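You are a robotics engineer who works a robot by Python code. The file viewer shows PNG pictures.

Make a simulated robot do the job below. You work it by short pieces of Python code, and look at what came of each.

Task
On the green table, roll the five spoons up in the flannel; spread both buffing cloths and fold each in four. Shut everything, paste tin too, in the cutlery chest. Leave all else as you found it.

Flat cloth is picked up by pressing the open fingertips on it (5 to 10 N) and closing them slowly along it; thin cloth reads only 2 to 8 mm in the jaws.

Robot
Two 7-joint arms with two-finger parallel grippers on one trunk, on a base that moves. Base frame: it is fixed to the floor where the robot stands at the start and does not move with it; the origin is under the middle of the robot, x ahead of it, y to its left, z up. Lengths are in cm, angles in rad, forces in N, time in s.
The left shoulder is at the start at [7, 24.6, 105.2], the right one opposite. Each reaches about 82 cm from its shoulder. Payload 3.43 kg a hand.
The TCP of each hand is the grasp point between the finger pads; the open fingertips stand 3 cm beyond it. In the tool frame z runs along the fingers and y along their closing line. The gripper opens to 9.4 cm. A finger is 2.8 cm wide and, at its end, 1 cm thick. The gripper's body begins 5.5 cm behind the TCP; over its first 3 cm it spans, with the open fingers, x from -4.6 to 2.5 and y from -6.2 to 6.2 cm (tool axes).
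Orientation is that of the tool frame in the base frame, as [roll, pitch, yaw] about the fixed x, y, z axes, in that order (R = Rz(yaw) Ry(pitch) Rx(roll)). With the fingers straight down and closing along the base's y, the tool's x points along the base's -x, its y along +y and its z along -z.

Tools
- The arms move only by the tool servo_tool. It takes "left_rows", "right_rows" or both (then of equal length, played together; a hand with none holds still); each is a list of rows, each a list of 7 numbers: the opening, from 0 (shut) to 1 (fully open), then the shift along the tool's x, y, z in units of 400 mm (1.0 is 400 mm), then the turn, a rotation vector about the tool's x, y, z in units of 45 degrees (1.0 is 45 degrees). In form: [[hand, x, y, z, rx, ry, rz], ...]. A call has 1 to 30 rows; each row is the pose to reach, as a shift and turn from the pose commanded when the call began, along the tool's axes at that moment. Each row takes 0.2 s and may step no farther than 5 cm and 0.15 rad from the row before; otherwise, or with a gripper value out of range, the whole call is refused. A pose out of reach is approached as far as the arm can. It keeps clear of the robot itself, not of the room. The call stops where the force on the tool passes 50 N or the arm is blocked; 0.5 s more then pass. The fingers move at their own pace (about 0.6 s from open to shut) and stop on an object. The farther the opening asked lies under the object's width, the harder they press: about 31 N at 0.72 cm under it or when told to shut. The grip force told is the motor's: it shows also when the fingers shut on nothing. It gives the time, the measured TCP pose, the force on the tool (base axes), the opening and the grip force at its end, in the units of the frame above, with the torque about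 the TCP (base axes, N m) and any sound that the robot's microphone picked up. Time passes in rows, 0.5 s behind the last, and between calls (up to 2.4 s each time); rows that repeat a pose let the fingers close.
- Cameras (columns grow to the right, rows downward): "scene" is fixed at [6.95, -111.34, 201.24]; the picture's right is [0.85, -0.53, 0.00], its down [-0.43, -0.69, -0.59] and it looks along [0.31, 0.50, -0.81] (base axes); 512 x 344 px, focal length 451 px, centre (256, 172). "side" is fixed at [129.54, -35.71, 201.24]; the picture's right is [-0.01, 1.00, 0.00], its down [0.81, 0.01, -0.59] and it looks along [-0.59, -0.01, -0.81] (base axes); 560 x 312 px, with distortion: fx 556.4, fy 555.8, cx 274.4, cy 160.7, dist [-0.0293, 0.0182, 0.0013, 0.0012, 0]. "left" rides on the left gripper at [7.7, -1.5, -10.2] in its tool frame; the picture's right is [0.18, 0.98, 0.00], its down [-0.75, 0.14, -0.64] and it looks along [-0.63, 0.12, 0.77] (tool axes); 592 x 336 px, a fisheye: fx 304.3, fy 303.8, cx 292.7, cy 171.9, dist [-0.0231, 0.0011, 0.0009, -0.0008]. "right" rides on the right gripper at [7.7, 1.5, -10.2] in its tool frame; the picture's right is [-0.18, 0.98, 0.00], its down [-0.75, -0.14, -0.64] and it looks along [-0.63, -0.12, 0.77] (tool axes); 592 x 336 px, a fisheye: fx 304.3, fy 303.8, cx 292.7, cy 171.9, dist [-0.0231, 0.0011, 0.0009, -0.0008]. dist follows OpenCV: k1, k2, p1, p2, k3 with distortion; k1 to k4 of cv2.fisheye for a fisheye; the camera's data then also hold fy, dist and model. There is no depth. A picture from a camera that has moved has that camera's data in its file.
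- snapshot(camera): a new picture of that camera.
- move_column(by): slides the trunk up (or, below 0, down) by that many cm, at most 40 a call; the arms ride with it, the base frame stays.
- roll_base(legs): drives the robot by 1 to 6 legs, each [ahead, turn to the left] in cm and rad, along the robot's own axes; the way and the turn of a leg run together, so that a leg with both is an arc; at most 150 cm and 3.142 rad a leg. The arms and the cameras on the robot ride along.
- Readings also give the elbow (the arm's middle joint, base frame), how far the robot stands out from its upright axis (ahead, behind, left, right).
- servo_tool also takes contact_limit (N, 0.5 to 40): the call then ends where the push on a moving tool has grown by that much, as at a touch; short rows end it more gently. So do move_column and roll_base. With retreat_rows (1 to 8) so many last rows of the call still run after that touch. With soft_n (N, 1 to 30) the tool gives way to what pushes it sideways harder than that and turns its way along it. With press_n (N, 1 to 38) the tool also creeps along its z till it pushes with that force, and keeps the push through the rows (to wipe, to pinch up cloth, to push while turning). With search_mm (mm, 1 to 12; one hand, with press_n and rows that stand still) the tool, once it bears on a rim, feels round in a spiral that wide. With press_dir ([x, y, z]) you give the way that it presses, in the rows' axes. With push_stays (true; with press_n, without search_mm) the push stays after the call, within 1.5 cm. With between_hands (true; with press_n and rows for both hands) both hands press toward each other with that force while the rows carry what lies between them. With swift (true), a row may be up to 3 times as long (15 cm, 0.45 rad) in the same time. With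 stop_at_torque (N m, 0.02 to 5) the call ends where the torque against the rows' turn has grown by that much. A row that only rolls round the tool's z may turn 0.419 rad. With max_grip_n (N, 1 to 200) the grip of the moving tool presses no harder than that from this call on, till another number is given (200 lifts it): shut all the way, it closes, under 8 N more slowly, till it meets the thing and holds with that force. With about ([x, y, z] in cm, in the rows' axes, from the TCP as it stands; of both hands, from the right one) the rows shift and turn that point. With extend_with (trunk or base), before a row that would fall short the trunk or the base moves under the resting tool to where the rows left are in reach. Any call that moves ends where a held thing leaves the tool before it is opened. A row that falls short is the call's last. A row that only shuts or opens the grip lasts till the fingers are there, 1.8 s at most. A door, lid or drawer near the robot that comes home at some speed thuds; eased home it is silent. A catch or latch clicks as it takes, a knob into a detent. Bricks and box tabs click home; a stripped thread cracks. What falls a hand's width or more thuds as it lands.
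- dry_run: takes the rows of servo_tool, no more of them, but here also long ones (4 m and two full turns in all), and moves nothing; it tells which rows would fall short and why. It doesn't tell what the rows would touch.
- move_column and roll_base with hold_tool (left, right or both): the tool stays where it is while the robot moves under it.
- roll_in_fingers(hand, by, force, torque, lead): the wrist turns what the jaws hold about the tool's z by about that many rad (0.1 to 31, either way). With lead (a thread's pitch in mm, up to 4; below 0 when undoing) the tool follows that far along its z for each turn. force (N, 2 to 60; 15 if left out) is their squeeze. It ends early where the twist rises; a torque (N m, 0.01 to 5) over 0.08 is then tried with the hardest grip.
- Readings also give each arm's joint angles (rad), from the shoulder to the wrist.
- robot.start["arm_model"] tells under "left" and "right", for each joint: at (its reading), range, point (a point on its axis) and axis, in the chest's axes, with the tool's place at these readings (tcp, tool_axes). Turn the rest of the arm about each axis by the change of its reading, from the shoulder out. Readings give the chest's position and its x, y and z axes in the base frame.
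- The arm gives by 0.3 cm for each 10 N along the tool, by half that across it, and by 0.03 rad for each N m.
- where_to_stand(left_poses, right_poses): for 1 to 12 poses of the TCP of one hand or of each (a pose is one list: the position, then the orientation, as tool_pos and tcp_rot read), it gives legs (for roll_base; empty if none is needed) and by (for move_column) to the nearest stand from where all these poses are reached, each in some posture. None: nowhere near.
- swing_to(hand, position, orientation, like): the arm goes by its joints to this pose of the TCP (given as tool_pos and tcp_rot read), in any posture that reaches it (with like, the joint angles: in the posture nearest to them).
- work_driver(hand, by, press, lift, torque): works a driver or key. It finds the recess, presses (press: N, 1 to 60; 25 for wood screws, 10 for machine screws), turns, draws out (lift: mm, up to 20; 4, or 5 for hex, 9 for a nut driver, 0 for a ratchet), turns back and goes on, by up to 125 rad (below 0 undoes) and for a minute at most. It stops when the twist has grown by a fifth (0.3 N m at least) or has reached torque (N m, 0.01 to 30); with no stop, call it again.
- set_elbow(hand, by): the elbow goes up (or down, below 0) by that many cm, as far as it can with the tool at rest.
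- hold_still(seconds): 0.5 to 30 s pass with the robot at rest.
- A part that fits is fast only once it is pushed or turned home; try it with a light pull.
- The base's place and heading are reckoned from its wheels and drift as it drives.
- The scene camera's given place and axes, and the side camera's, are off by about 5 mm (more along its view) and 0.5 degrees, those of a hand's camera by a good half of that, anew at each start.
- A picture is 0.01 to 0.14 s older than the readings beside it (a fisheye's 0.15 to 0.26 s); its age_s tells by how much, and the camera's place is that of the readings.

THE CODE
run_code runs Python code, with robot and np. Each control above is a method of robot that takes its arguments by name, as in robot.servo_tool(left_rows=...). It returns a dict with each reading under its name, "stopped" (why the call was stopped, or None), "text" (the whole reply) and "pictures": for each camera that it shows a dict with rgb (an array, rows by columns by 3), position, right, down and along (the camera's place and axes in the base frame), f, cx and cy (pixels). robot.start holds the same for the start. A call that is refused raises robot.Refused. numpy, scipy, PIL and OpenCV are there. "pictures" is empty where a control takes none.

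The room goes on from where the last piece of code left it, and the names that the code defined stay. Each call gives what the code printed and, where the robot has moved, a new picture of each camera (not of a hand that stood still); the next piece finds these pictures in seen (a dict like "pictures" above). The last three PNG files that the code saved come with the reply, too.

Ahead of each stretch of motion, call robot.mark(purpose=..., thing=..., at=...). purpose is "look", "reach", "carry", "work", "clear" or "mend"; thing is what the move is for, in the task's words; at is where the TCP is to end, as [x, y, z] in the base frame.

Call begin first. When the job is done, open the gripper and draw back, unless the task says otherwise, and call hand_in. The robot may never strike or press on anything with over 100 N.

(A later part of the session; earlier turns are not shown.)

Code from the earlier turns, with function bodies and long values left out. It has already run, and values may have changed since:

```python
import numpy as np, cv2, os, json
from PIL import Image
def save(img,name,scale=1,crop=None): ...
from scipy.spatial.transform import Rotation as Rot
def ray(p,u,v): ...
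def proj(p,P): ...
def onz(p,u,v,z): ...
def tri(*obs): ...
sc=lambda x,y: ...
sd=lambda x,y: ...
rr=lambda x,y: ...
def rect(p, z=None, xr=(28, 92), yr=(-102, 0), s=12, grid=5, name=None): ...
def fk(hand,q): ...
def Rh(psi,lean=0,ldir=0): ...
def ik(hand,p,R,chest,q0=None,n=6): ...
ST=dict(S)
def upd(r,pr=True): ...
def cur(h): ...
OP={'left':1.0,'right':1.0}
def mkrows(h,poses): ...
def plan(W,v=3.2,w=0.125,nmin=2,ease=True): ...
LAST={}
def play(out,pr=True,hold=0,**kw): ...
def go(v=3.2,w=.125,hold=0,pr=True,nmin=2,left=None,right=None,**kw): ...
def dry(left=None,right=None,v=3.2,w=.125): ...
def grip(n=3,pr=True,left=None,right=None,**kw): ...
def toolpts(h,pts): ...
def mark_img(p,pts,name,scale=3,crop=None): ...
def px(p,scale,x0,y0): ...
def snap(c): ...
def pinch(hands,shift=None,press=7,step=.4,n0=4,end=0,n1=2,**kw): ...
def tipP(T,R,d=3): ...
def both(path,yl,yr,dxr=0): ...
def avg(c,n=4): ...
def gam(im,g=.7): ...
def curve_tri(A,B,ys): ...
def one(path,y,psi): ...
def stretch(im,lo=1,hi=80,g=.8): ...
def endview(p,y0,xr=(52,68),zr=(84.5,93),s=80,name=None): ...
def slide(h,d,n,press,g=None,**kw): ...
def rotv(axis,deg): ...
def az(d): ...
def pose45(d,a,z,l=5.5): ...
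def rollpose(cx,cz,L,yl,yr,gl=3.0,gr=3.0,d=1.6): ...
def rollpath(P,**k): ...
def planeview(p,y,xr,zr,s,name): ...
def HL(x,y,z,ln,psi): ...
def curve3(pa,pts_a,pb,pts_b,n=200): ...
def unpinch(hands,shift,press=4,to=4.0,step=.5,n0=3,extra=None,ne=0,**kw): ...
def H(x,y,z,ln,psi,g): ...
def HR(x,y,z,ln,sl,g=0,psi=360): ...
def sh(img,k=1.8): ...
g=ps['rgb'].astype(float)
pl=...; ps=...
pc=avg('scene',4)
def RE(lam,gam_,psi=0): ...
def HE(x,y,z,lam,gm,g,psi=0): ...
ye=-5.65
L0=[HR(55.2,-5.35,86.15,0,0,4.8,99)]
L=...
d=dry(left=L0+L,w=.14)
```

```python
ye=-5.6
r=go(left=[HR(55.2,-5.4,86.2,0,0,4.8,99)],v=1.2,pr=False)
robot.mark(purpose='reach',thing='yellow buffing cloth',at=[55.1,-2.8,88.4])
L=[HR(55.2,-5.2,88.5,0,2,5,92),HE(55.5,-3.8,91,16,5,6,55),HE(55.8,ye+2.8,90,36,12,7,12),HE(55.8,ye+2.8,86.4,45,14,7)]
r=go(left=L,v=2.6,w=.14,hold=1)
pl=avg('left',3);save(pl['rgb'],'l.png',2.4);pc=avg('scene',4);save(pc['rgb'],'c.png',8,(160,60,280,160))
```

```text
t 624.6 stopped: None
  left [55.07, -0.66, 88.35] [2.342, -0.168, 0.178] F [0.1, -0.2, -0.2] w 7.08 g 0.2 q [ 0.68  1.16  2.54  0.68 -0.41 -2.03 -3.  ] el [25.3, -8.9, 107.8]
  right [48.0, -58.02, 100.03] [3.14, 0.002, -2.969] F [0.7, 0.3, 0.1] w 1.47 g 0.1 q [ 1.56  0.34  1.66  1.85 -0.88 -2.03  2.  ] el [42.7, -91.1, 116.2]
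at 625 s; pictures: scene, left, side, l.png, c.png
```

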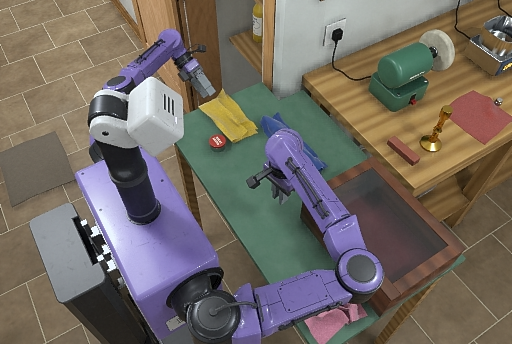

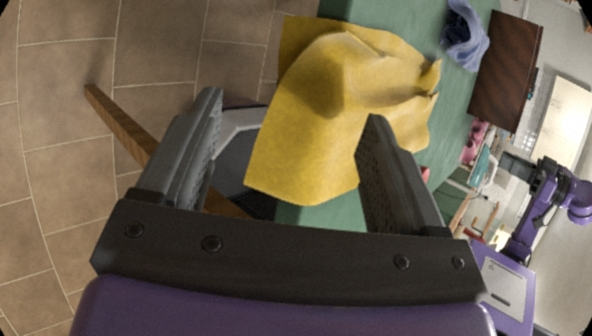

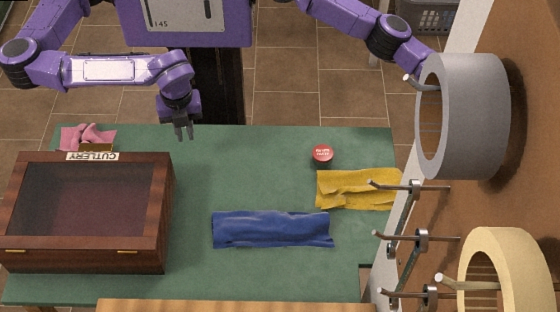

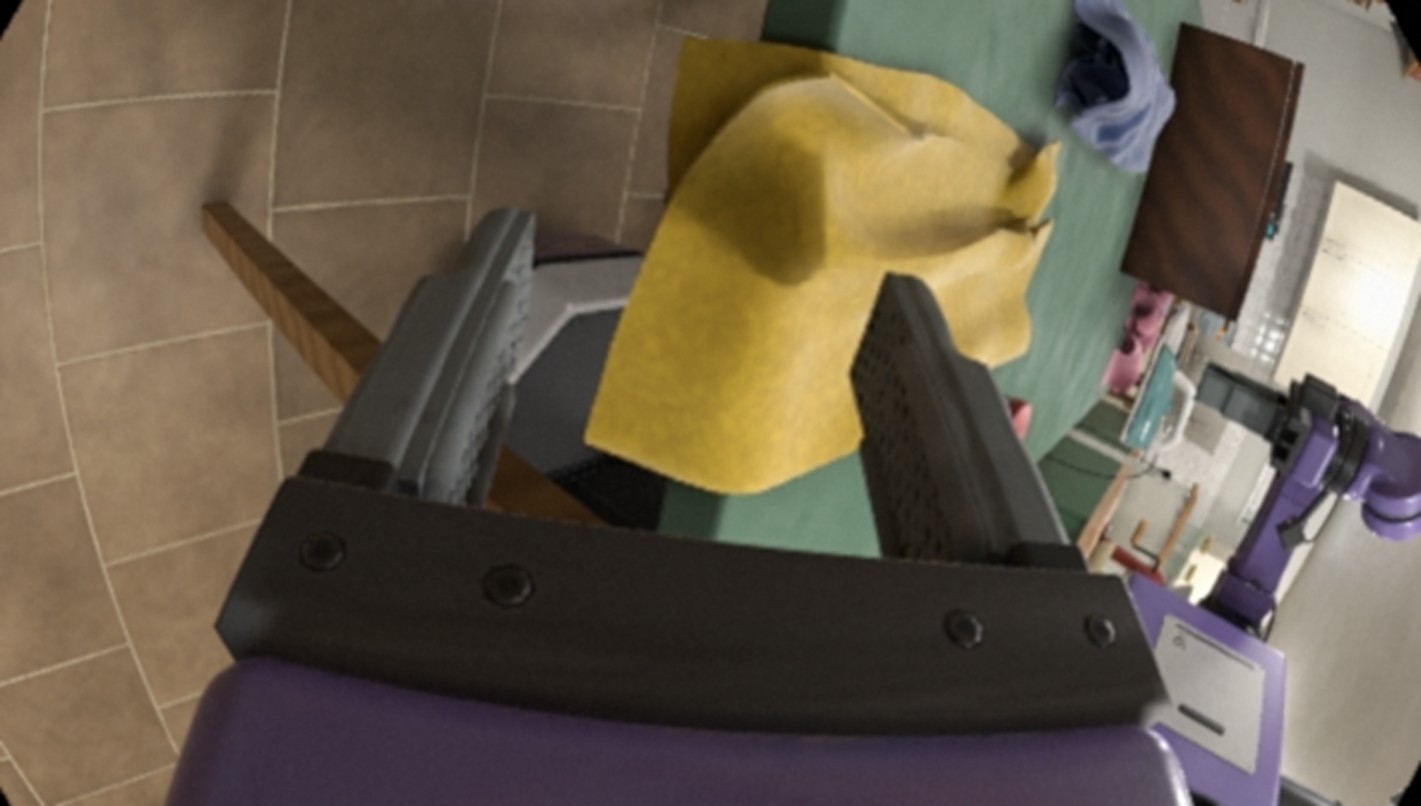

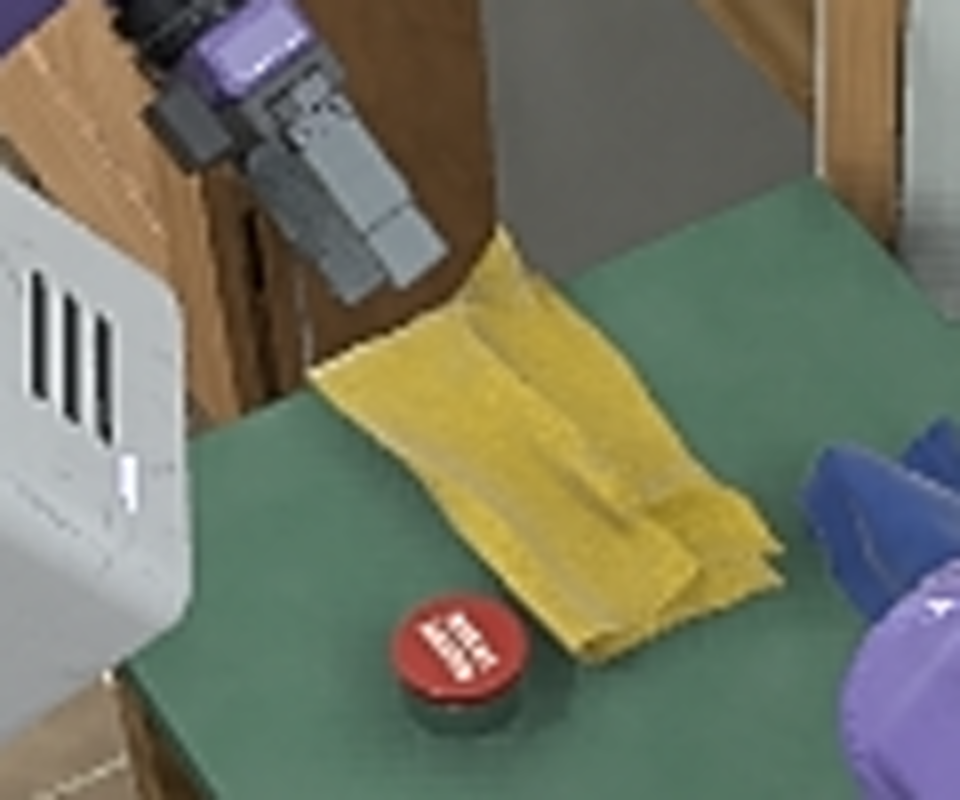

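```python
l=px(pl,2.4,0,0);c=px(pc,8,160,60)
print('near end',tri(l(588,440),c(312,372)));print('far bottom',tri(l(683,40),c(498,228)));print('far top',tri(l(832,76),c(500,240)))
ps=avg('side',4);rect(ps,z=86.3,xr=(40,68),yr=(-34,2),s=24,grid=2,name='s.png')
for k,uv in dict(rt=(780,548),rb=(783,580),rf=(595,663)).items(): print(k,onz(*c(*uv),86.3).round(1))
G=[HE(55.8,ye+.75,86.35,45,14,6.5)]
F=[HE(55.8,-6.5,90.5,32,12,0),HE(55.6,-11,94.6,12,10,0),HE(55.5,-16,95.2,-8,6,0),HE(55.4,-21,92,-24,3,0),HE(55.3,-24,87.6,-35,0,0)]
d=dry(left=G+F)
```

```text
near end (array([50.34, -2.91, 83.05]), [0.34, 0.34])
far bottom (array([60.8 , -1.41, 85.57]), [0.18, 0.18])
far top (array([60.24, -3.69, 87.3 ]), [0.68, 0.68])
rt [ 60.9 -25.3  86.3]
rb [ 60.1 -26.9  86.3]
rf [ 51.1 -26.6  86.3]
14 rows; every row is in reach
at 625 s; pictures: scene, side, s.png
```

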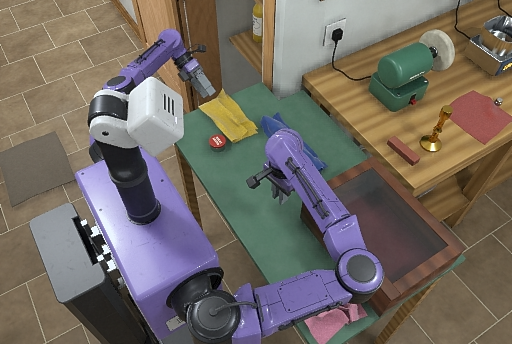

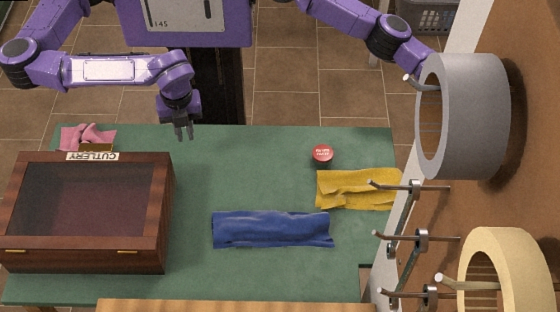

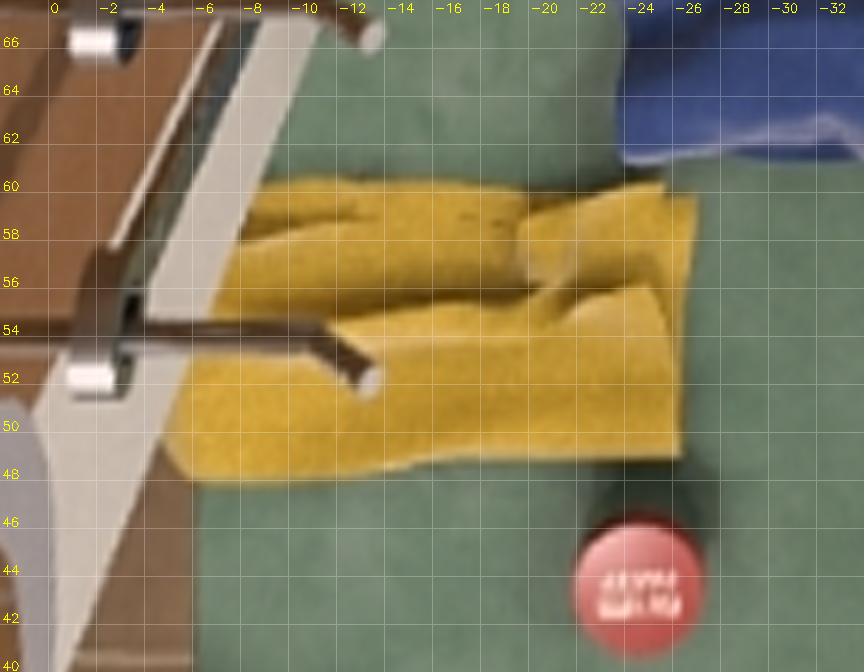

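```python
def EG(x,yl,zl,w,lam=45,gm=14,psi=0):
    """edge grip pose from the place of the lower pad's tip"""
    a=np.radians(lam);return HE(x,yl-w/2*np.cos(a),zl+w/2*np.sin(a),lam,gm,w,psi)
G=[EG(55.8,-.7,81.6,9.3),EG(55.8,ye+.85,81.4,9.3),EG(55.8,ye+.85,84.2,6.5),EG(55.8,ye+.85,86.4,3.5)]
d=dry(left=G+[EG(55.8,ye+.85,86.4,0.3)])
if 'every row is in reach' in d['text']:
    r=go(left=G,v=1.5,pr=False)
    r=go(left=[EG(55.8,ye+.85,86.4,0.0)],nmin=4,hold=2)
    pl=avg('left',3);save(pl['rgb'],'l.png',2.4);pc=avg('scene',4);save(pc['rgb'],'c.png',8,(160,60,280,160))
```

```text
5 rows; left hand would fall short: row 2 (row 2: joint 3, 7 at its end (1 is at the shoulder); short by 3.3 cm and 0.017 rad; another posture of the arm reaches the last pose; with extend_with the robot looks for a place from which the rows are in reach)
at 625 s; pictures: scene, side
```

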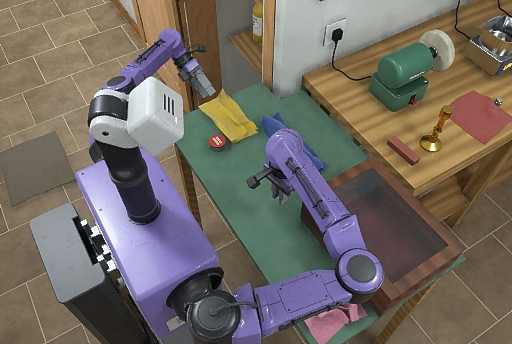

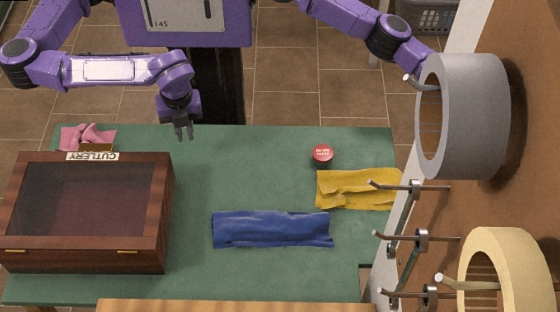

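```python
for lam,gm,psi in[(40,14,0),(42,8,0),(42,14,8),(45,8,6),(40,8,4),(38,10,0)]:
    G=[EG(55.8,-.9,81.8,9.3,lam,gm,psi),EG(55.8,-3,81.5,9.3,lam,gm,psi),EG(55.8,ye+.85,81.5,9.3,lam,gm,psi),EG(55.8,ye+.85,84.2,6.5,lam,gm,psi),EG(55.8,ye+.85,86.4,3.5,lam,gm,psi),EG(55.8,ye+.85,86.4,.3,lam,gm,psi)]
    print(lam,gm,psi,end=': ');d=dry(left=G,v=1.5)
```

```text
40 14 0: 10 rows; left hand would fall short: row 2, 3, 4, 5, 6, 7 (row 2: joint 3, 7 at its end (1 is at the shoulder); short by 1.3 cm and 0.052 rad; another posture of the arm reaches the last pose; with extend_with the robot looks for a place from which the rows are in reach)
42 8 0: 10 rows; every row is in reach
42 14 8: 10 rows; every row is in reach
45 8 6: 9 rows; every row is in reach
40 8 4: 10 rows; every row is in reach
38 10 0: 10 rows; every row is in reach
at 625 s; pictures: scene, side
```

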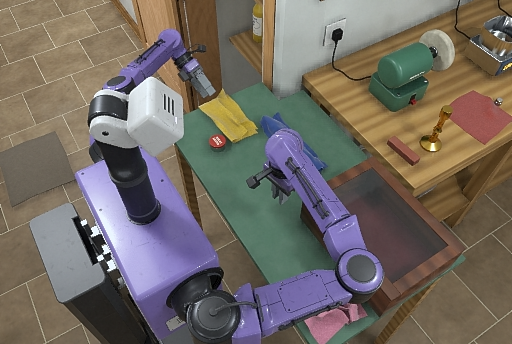

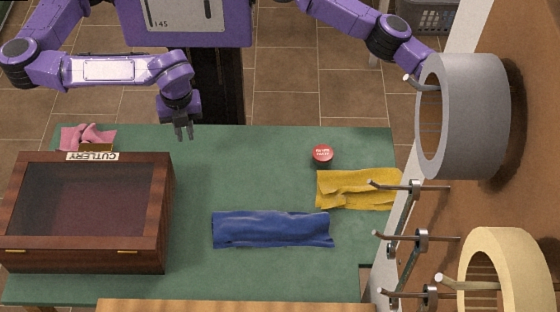

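```python
lam,gm=42,8
G=[EG(55.8,-.9,81.8,9.3,lam,gm),EG(55.8,-3,81.5,9.3,lam,gm),EG(55.8,ye+.8,81.6,9.3,lam,gm),EG(55.8,ye+.8,84.2,6.5,lam,gm),EG(55.8,ye+.75,86.4,3.5,lam,gm)]
r=go(left=G,v=1.5,pr=True)
r=go(left=[EG(55.8,ye+.75,86.4,0.0,lam,gm)],nmin=4,hold=2)
pl=avg('left',3);save(pl['rgb'],'l.png',2.4);pc=avg('scene',4);save(pc['rgb'],'c.png',8,(160,60,280,160))
```

```text
t 626.6 stopped: None
  left [55.42, -4.19, 89.81] [2.405, -0.106, 0.094] F [0.1, -1.1, -1.2] w 3.5 g 0.1 q [ 0.83  1.29  2.19  0.92 -0.33 -1.91 -2.97] el [24.0, -7.7, 110.5]
  right [48.0, -58.01, 100.03] [3.14, 0.002, -2.969] F [0.6, 0.7, 0.0] w 1.47 g 0.1 q [ 1.56  0.34  1.66  1.85 -0.88 -2.03  2.  ] el [42.7, -91.1, 116.1]
t 627.9 stopped: None
  left [55.39, -2.86, 88.58] [2.402, -0.106, 0.093] F [0.1, -0.8, -0.4] w 0.97 g 30.7 q [ 0.86  1.23  2.18  0.79 -0.33 -1.96 -3.  ] el [25.3, -8.4, 109.7]
  right [48.01, -58.02, 100.03] [3.14, 0.002, -2.969] F [0.8, 0.7, 0.0] w 1.47 g 0.1 q [ 1.56  0.34  1.66  1.85 -0.88 -2.03  2.  ] el [42.7, -91.1, 116.1]
at 628 s; pictures: scene, left, side, l.png, c.png
```

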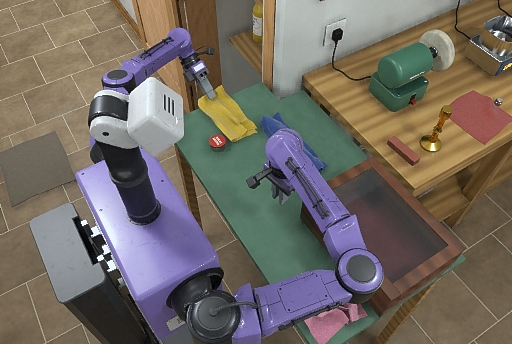

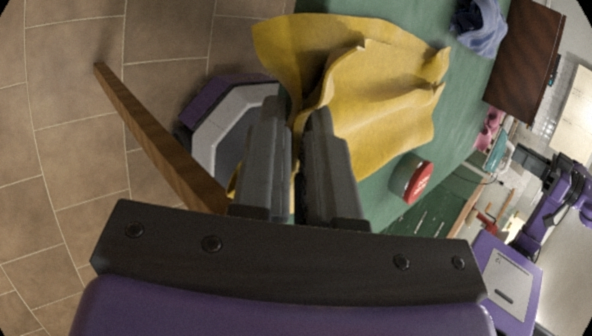

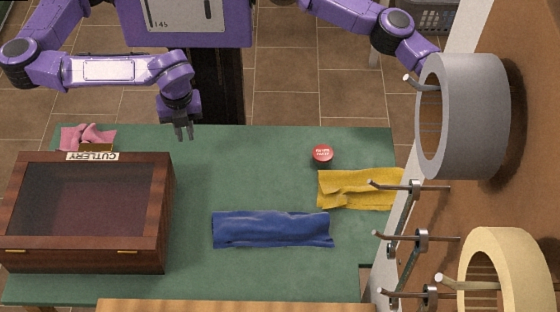

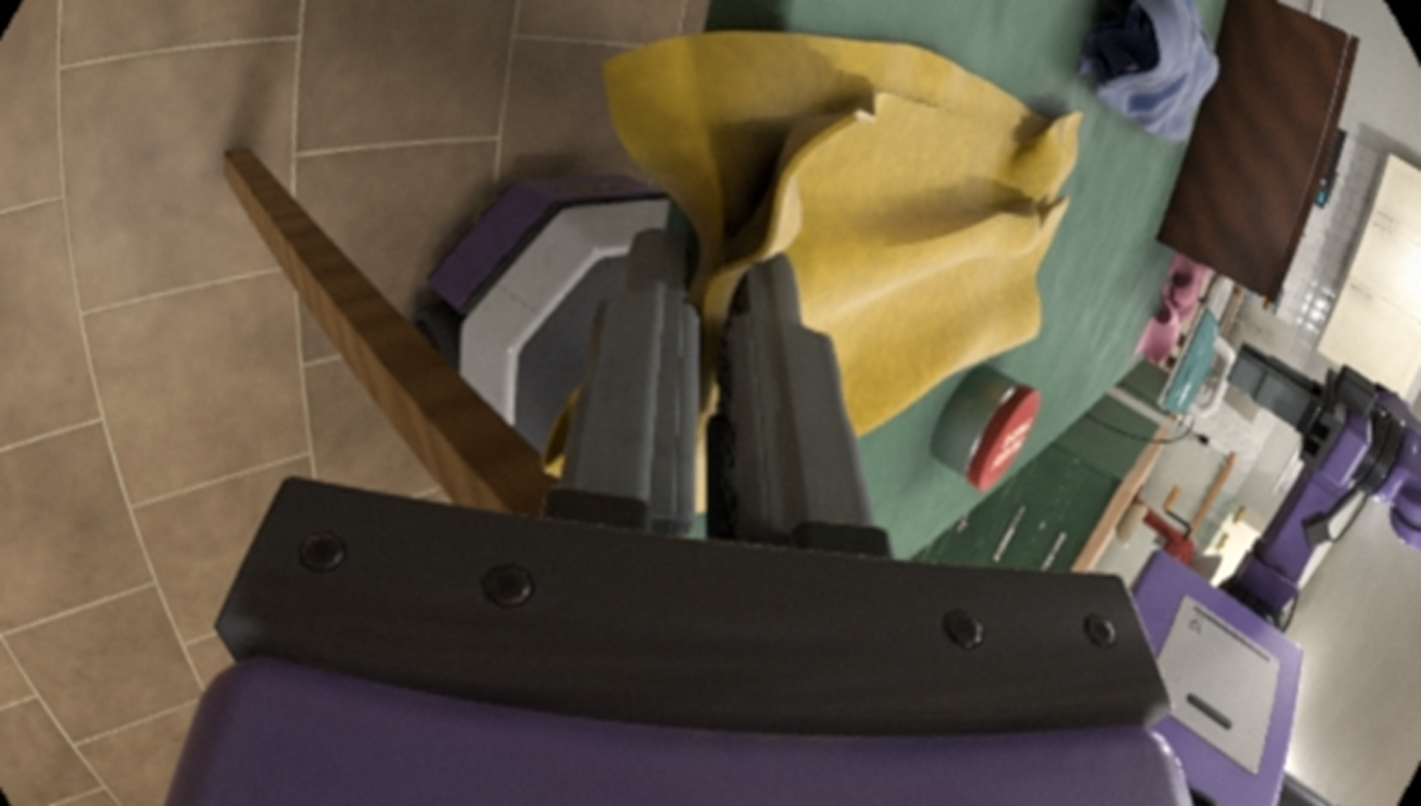

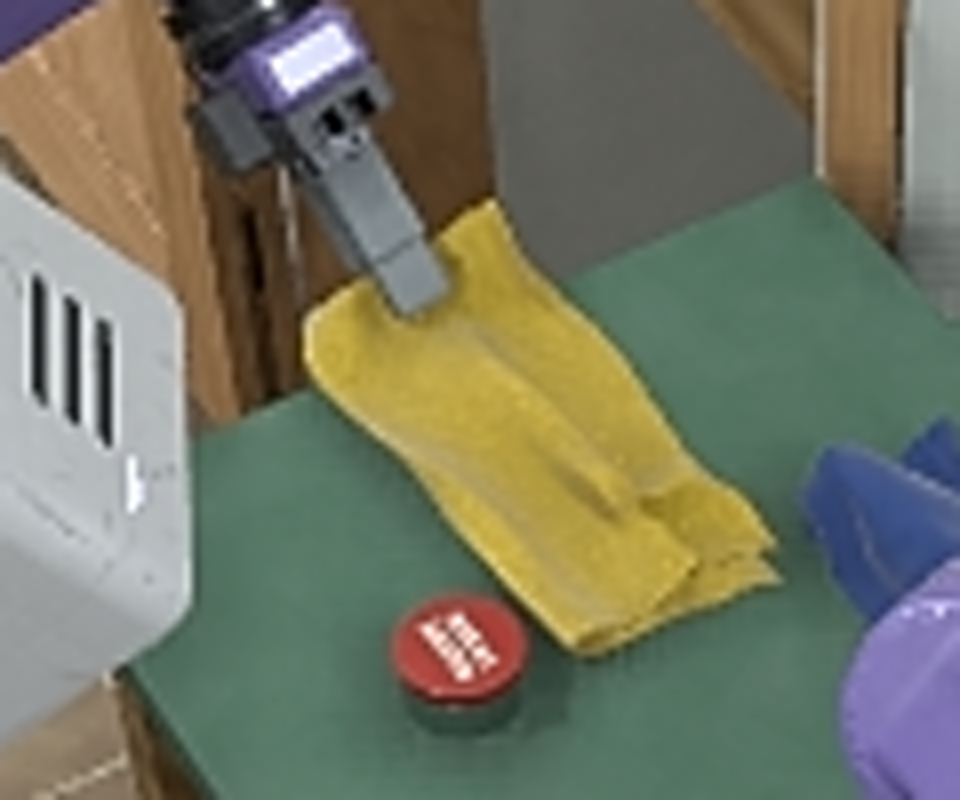

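```python
robot.mark(purpose='work',thing='yellow buffing cloth',at=[55.4,-23.5,91.5])
F=[HE(55.8,-6.2,90.5,30,7,0),HE(55.7,-10,94.3,12,5,0),HE(55.6,-14.5,94.8,-6,3,0),HE(55.5,-19,92.2,-22,1,0),HE(55.4,-21.6,89.3,-31,0,0)]
d=dry(left=F)
if 'every row is in reach' in d['text']:
    r=go(left=F,v=2.2,hold=2)
    pl=avg('left',3);save(pl['rgb'],'l.png',2.4);pc=avg('scene',4);save(pc['rgb'],'c.png',8,(170,70,290,170))
    ps=avg('side',4);rect(ps,z=86.3,xr=(40,68),yr=(-34,2),s=24,grid=2,name='s.png')
```

```text
12 rows; every row is in reach
t 631.2 stopped: None
  left [55.43, -23.14, 91.93] [-2.6, 0.002, 0.003] F [0.0, 1.6, -0.2] w 0.32 g 10.8 q [ 1.14  1.08  1.84  1.9  -1.21 -2.48 -1.43] el [30.3, -10.8, 110.2]
  right [48.02, -58.03, 100.03] [3.14, 0.002, -2.969] F [0.7, 0.6, -0.1] w 1.47 g 0.0 q [ 1.56  0.34  1.66  1.85 -0.88 -2.03  2.  ] el [42.7, -91.1, 116.2]
at 631 s; pictures: scene, left, side, l.png, c.png, s.png
```

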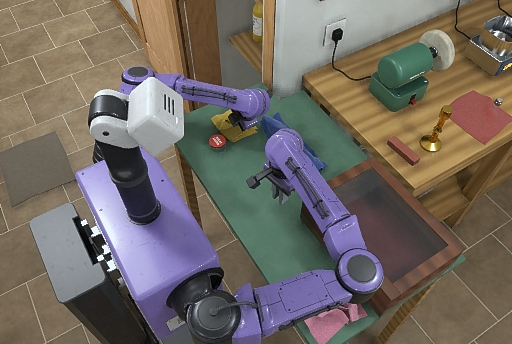

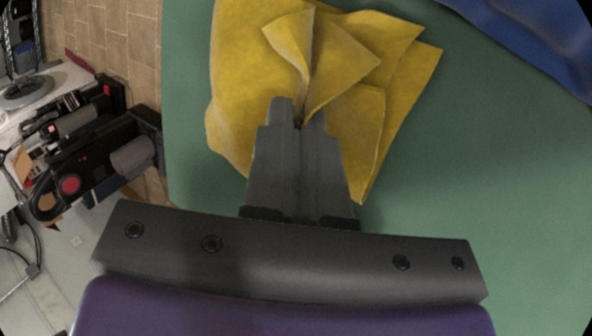

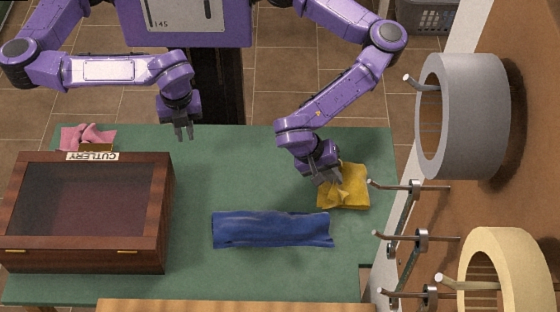

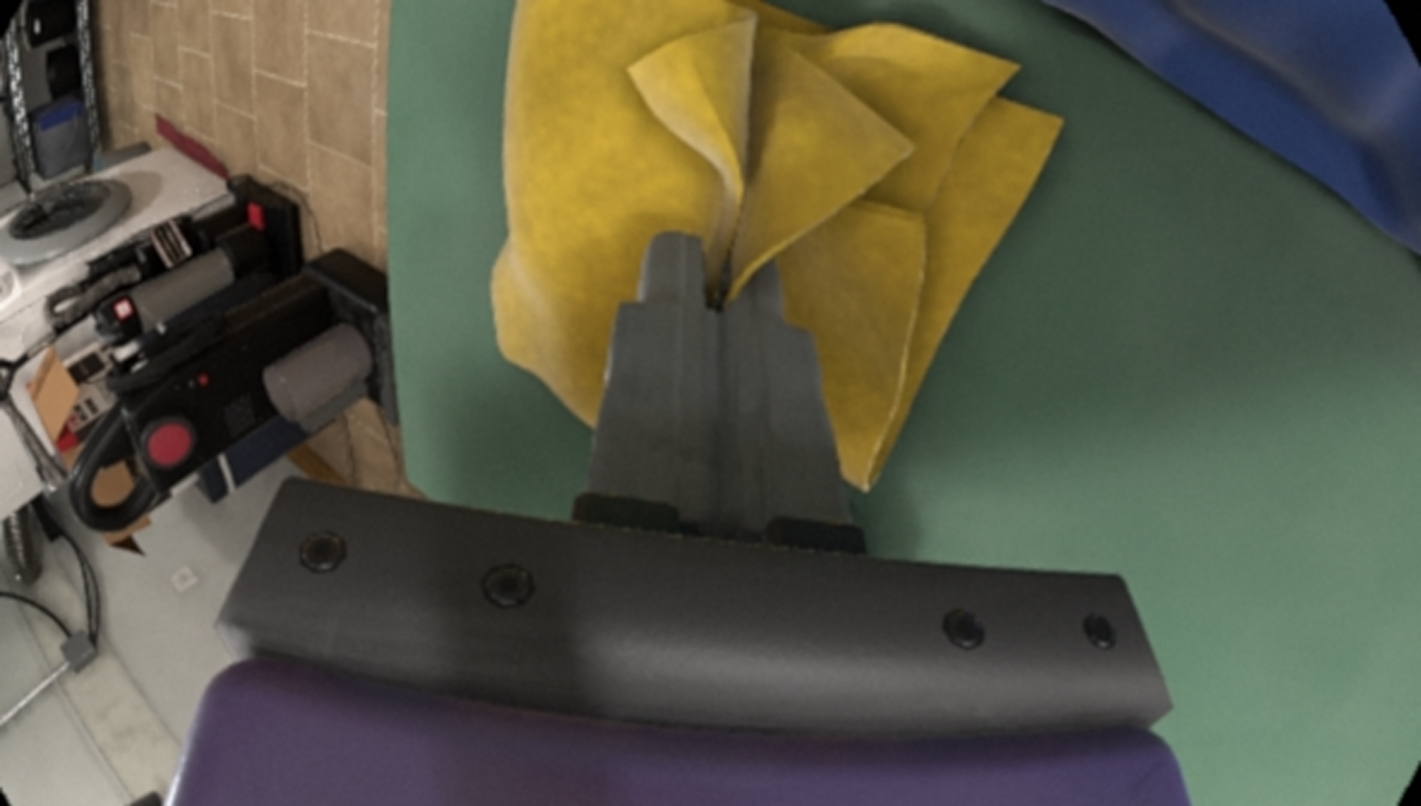

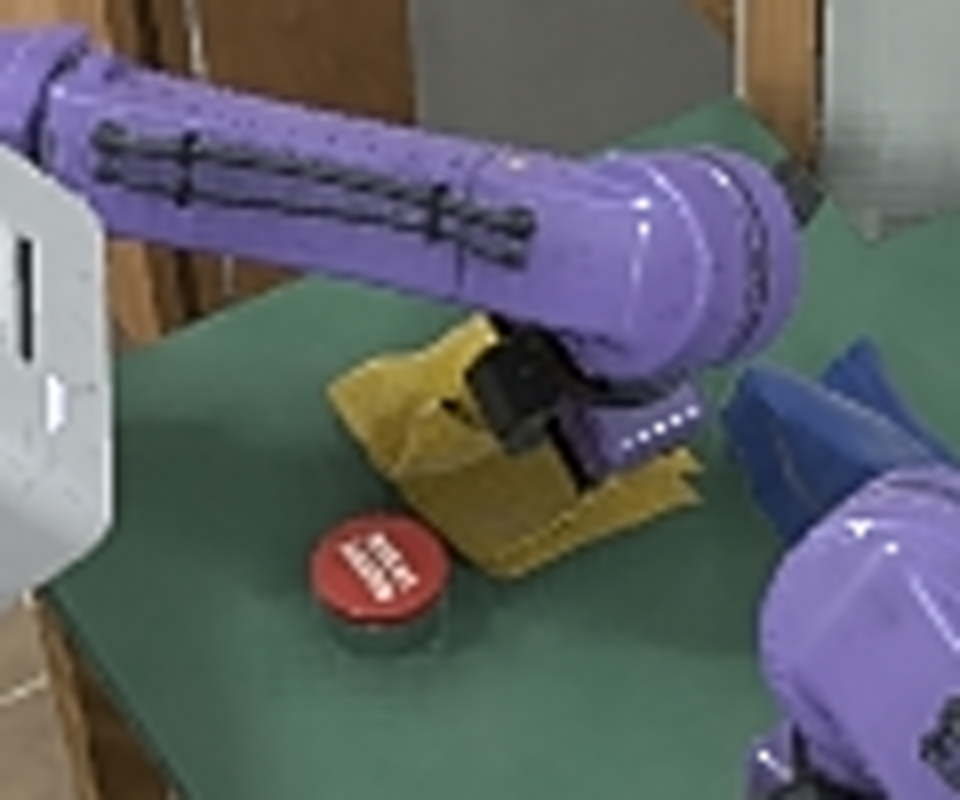

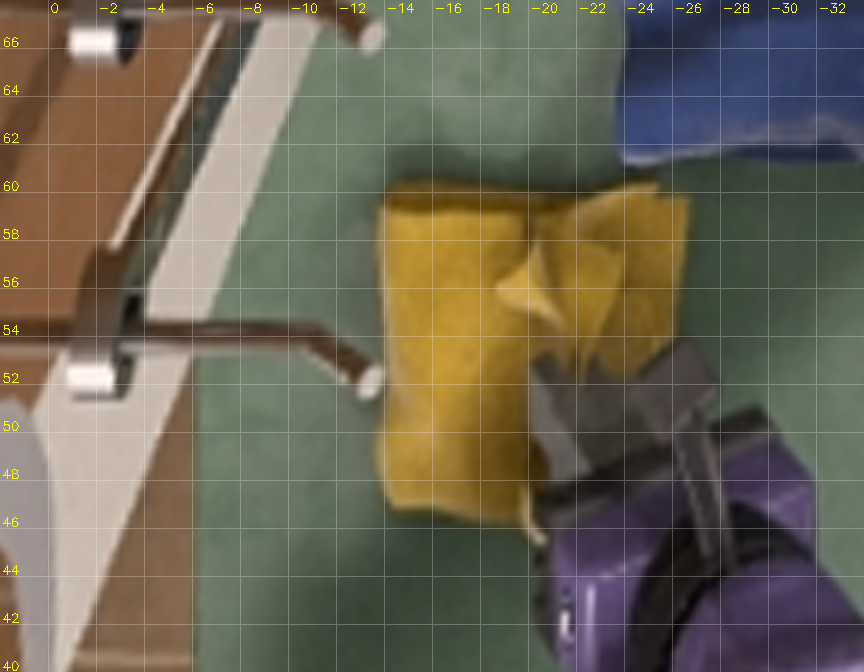

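```python
r=go(left=[HE(55.5,-22.5,87.7,-36,0,0)],v=1.2,pr=False)
robot.mark(purpose='clear',thing='yellow buffing cloth',at=[55.3,-22,96])
L=[HE(55.5,-23.6,87.9,-28,0,2.2),HE(55.5,-25.6,87.6,-10,0,3.2),HE(55.5,-27.3,87.5,0,0,3.4),HE(55.4,-26.5,91,0,0,4.5,15),HE(55.3,-21.5,93.5,0,0,6.3,50)]
d=dry(left=L)
if 'every row is in reach' in d['text']:
    r=go(left=L,v=1.8,hold=2)
    pl=avg('left',3);save(sh(pl['rgb'],1.4),'l.png',2.4);pc=avg('scene',4);save(pc['rgb'],'c.png',10,(190,85,280,160))
    ps=avg('side',4);rect(ps,z=86.5,xr=(42,66),yr=(-32,-6),s=30,grid=2,name='s.png')
```

```text
14 rows; every row is in reach
t 635.9 stopped: None
  left [55.38, -21.59, 96.52] [3.14, -0.003, 0.873] F [-0.7, 0.0, -0.3] w 6.33 g 0.1 q [ 1.19  1.31  1.98  1.85 -0.99 -2.   -1.08] el [24.9, -7.5, 113.6]
  right [48.0, -58.02, 100.04] [3.14, 0.002, -2.969] F [0.4, 0.3, 0.1] w 1.47 g 0.1 q [ 1.56  0.34  1.66  1.85 -0.88 -2.03  2.  ] el [42.7, -91.1, 116.2]
at 636 s; pictures: scene, left, side, l.png, c.png, s.png
```

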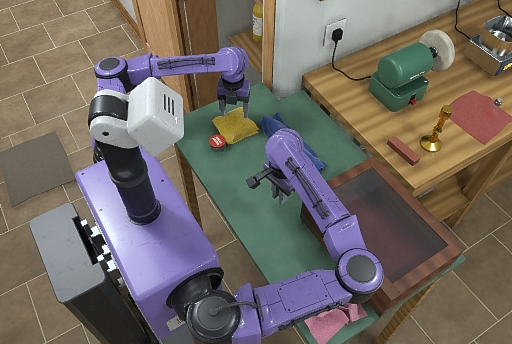

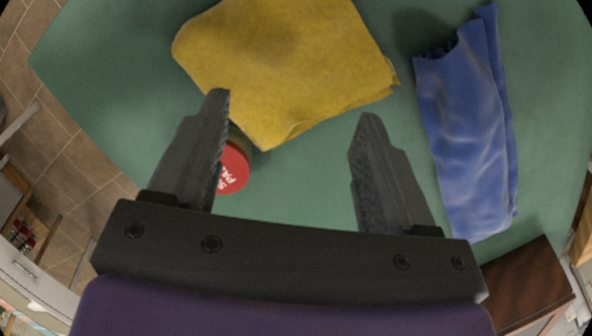

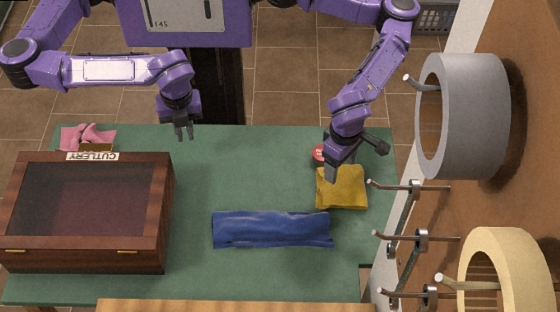

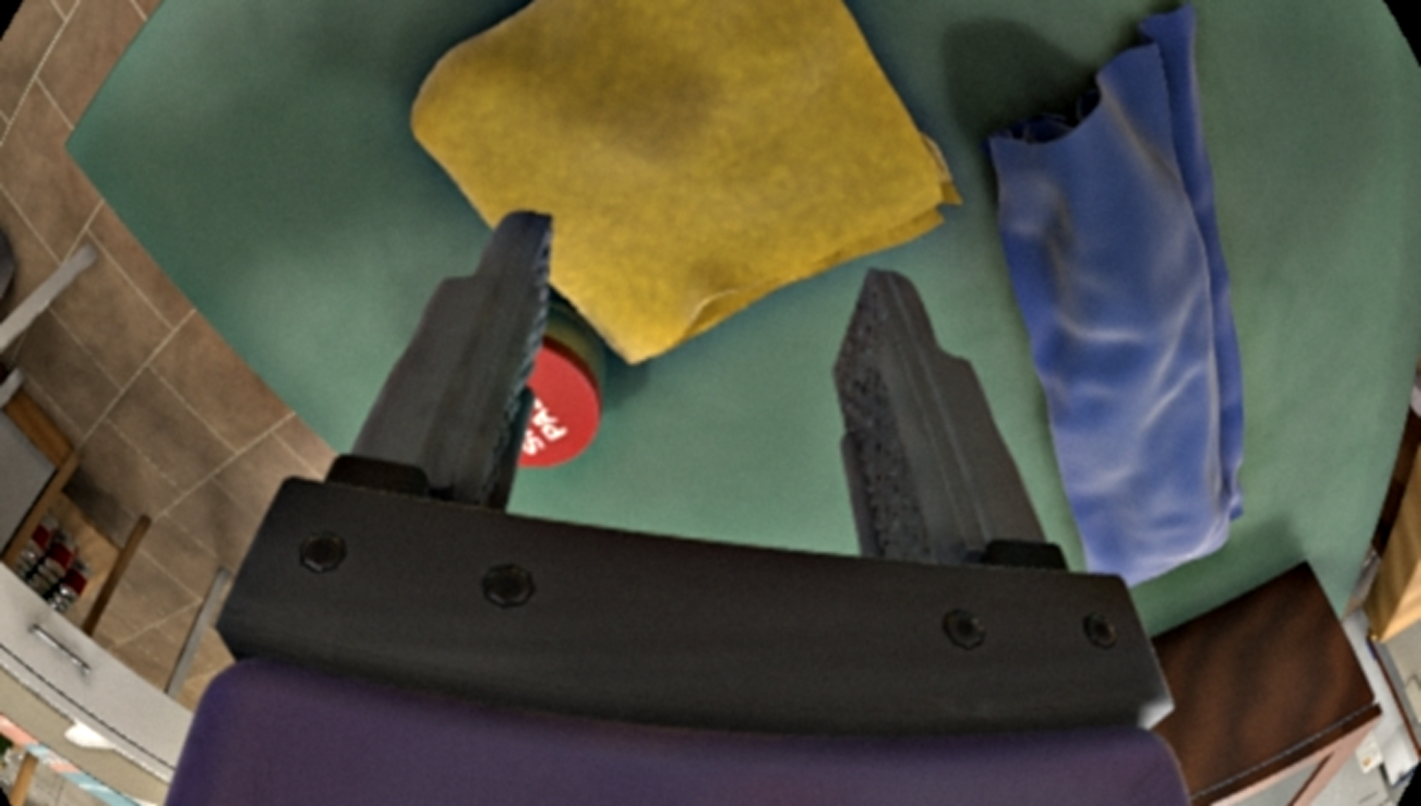

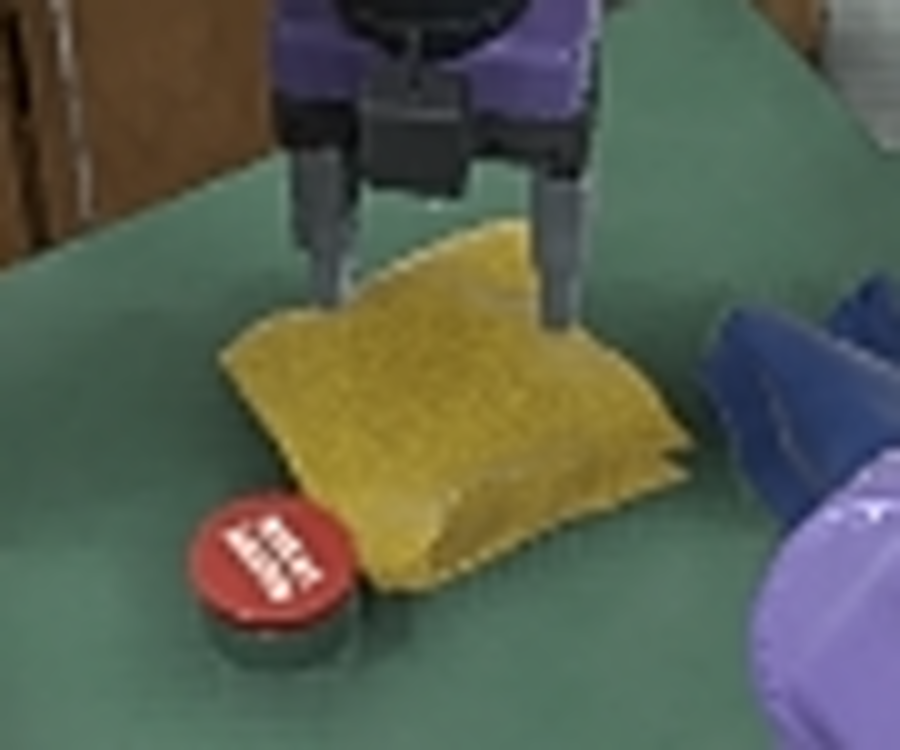

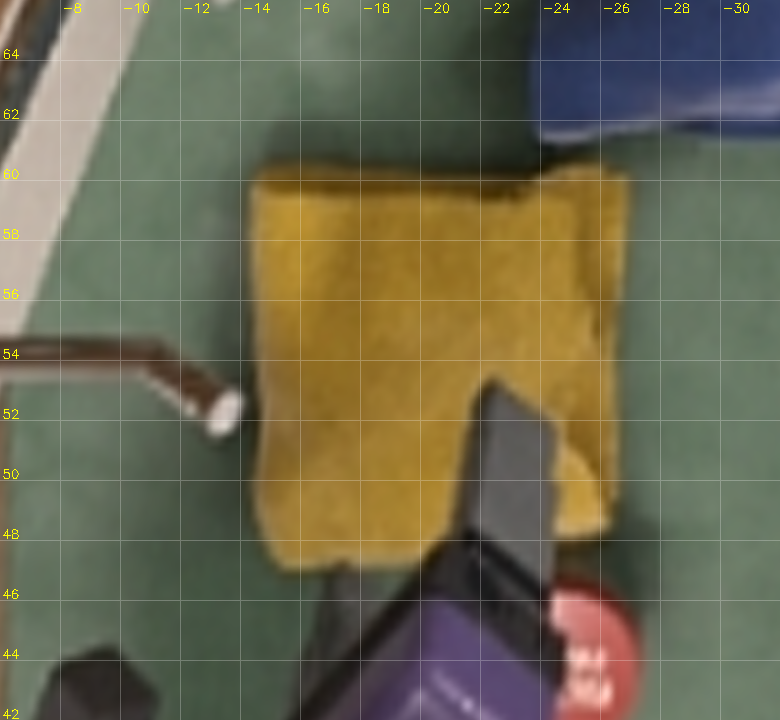

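```python
def pslide(h,W,press,n0=3,v=2.0,w=.145):
    out=plan({h:W},v,w)[h];rows=[[float(OP[h]),0,0,0,0,0,0]]*n0+mkrows(h,out)
    print(len(rows),'rows');assert len(rows)<=30
    r=upd(robot.servo_tool(**{h+'_rows':rows},press_n=press));OP[h]=out[-1][2];LAST.update(r['pictures']);return r
robot.mark(purpose='carry',thing='yellow buffing cloth',at=[42.5,-13,89.5])
D=[([55,-20.3,91.5],Rh(45),6.3),([55,-20.3,89.8],Rh(45),6.3)]
W=[([55.2,-16,89.8],Rh(50),6.3),([54,-13.3,89.8],Rh(95),6.3),([48.5,-12.6,89.8],Rh(165),6.3),([42.5,-13,89.8],Rh(225),6.3)]
d=dry(left=D+W,w=.145)
if 'every row is in reach' in d['text']:
    r=go(left=D,v=2.2,pr=True)
    z=cur('left')[0][2]
    r=pslide('left',[([p[0],p[1],z],R,g) for p,R,g in W],4,n0=2,v=2.4)
    pl=avg('left',3);save(sh(pl['rgb'],1.4),'l.png',2);ps=avg('side',4);rect(ps,z=86.5,xr=(32,56),yr=(-30,-2),s=28,grid=2,name='s.png')
```

```text
27 rows; every row is in reach
t 637.5 stopped: None
  left [54.94, -20.31, 89.82] [-3.136, 0.0, 0.789] F [-0.4, 0.1, 1.4] w 6.33 g 0.1 q [ 1.01  1.32  1.99  1.82 -1.17 -1.8  -1.31] el [24.2, -7.5, 112.1]
  right [48.01, -58.04, 100.04] [3.14, 0.002, -2.969] F [0.6, 0.4, 0.3] w 1.47 g 0.0 q [ 1.56  0.34  1.66  1.85 -0.88 -2.03  2.  ] el [42.7, -91.1, 116.2]
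27 rows
t 643.6 stopped: None
  left [42.48, -12.9, 89.51] [3.14, 0.002, -2.353] F [1.2, 1.0, 5.3] w 6.3 g 0.1 q [ 1.12  1.83  1.72  2.12 -1.19 -1.51  1.54] el [11.3, -6.0, 118.7]
  right [47.99, -58.06, 100.04] [3.14, 0.002, -2.969] F [0.5, 0.8, 0.2] w 1.47 g 0.0 q [ 1.56  0.34  1.66  1.85 -0.88 -2.03  2.  ] el [42.7, -91.1, 116.2]
at 644 s; pictures: scene, left, side, l.png, s.png
```

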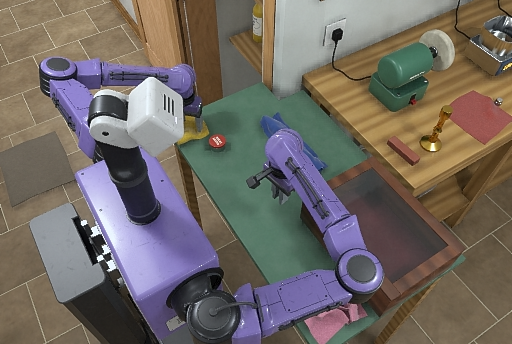

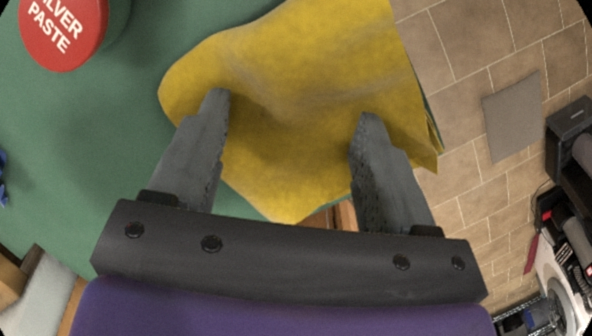

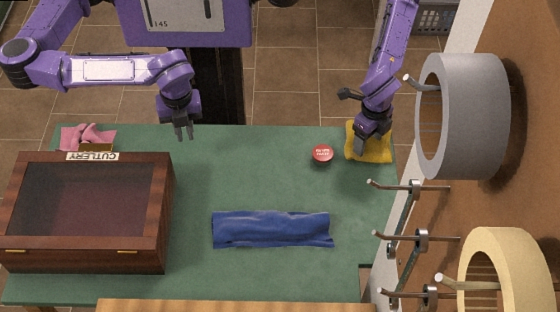

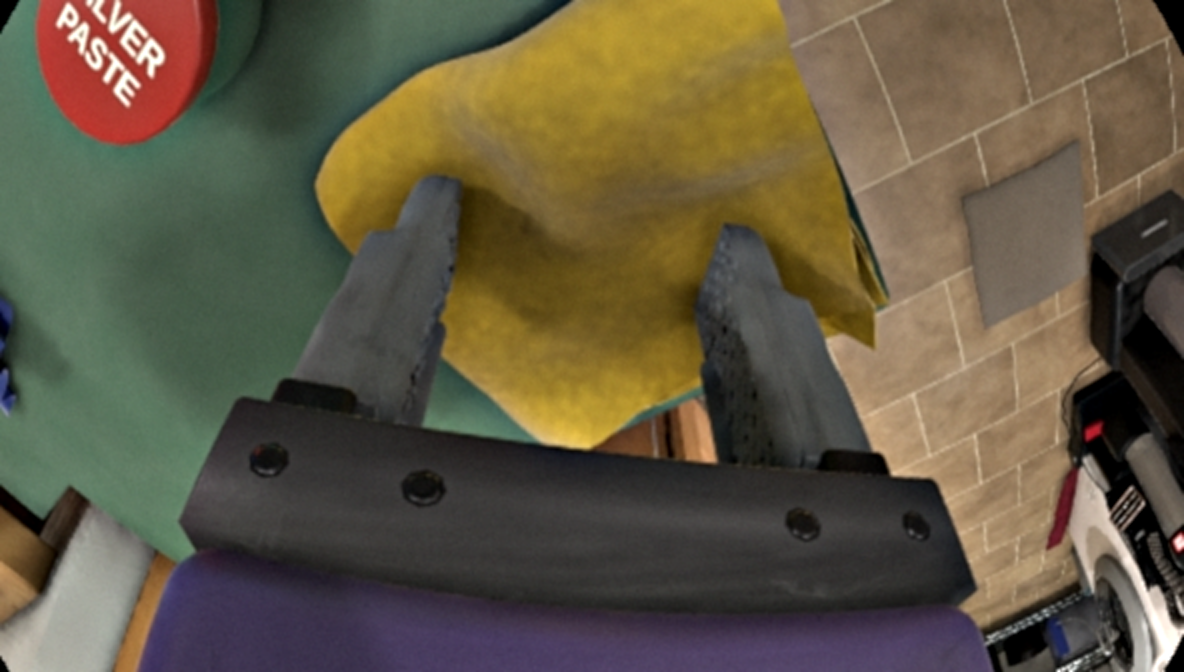

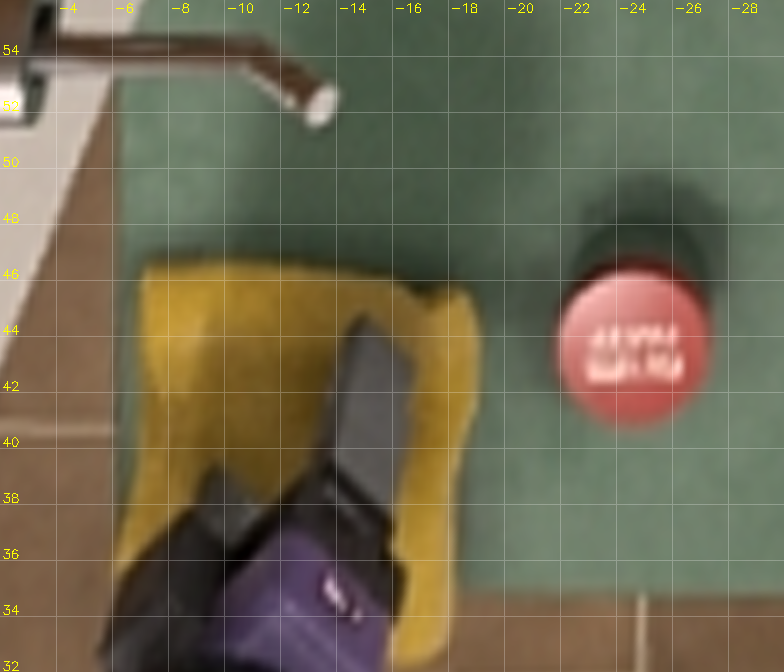

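```python
L=[([42.5,-12.9,94],Rh(220),6),([43,-25,101],Rh(185),4.5),([42,-50,102],Rh(135),3.3),([40,-72,99],Rh(95),3.3),([39.3,-80,92],Rh(90),3.3),([39.3,-80,88.9],Rh(90),3.3)]
Rr=[([47,-62,101],Rh(195),2),([44,-75,102],Rh(220),3),([41,-88,102],Rh(250),3.3),([39,-92,99],Rh(268),3.3),([38.5,-93,92],Rh(270),3.3),([38.5,-93,88.9],Rh(270),3.3)]
d=dry(left=L,right=Rr)
d=dry(left=L[:4],right=Rr[:4])
print(ST['chest position'])
```

```text
27 rows; every row is in reach
23 rows; every row is in reach
[7.69, -59.34, 116.29]
at 644 s; pictures: scene, side
```

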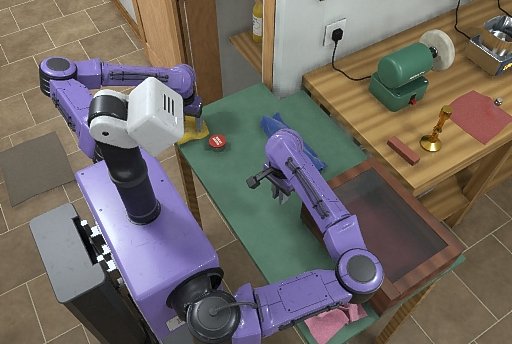

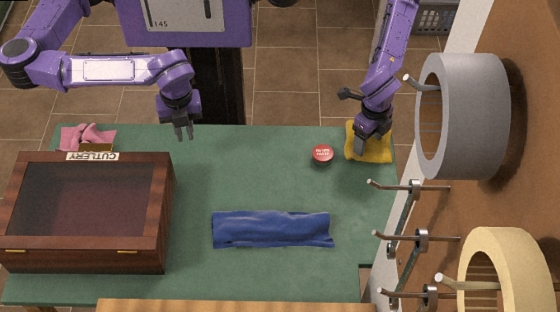

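```python
robot.mark(purpose='reach',thing='pink buffing cloth',at=[39.3,-80,89.5])
Rr[3]=([39.5,-90,99],Rh(268),3.3)
r=go(left=L[:4],right=Rr[:4],v=3.6,w=.145,hold=1)
pl=avg('left',4); pr_=avg('right',4)
a=rect(pl,z=86.3,xr=(33,55),yr=(-98,-74),s=30,grid=2);b=rect(pr_,z=86.3,xr=(33,55),yr=(-98,-74),s=30,grid=2)
Image.fromarray(np.hstack([a,b])).save('r.png');save(pr_['rgb'],'rr.png',2.4);save(pl['rgb'],'l.png',2)
```

```text
t 649.0 stopped: None
  left [39.66, -71.97, 99.09] [-3.138, 0.003, 1.656] F [-0.8, 0.6, 0.3] w 3.29 g 0.0 q [ 1.26 -0.07  1.83  1.75 -0.91 -2.42  1.18] el [42.4, -39.9, 108.3]
  right [39.61, -90.0, 99.12] [3.14, 0.0, -1.602] F [0.4, 0.7, 0.5] w 3.17 g 0.0 q [ 1.27  1.64  1.94  2.49 -0.86 -1.95 -0.05] el [15.3, -113.1, 117.0]
at 649 s; pictures: scene, right, left, side, r.png, rr.png, l.png
```

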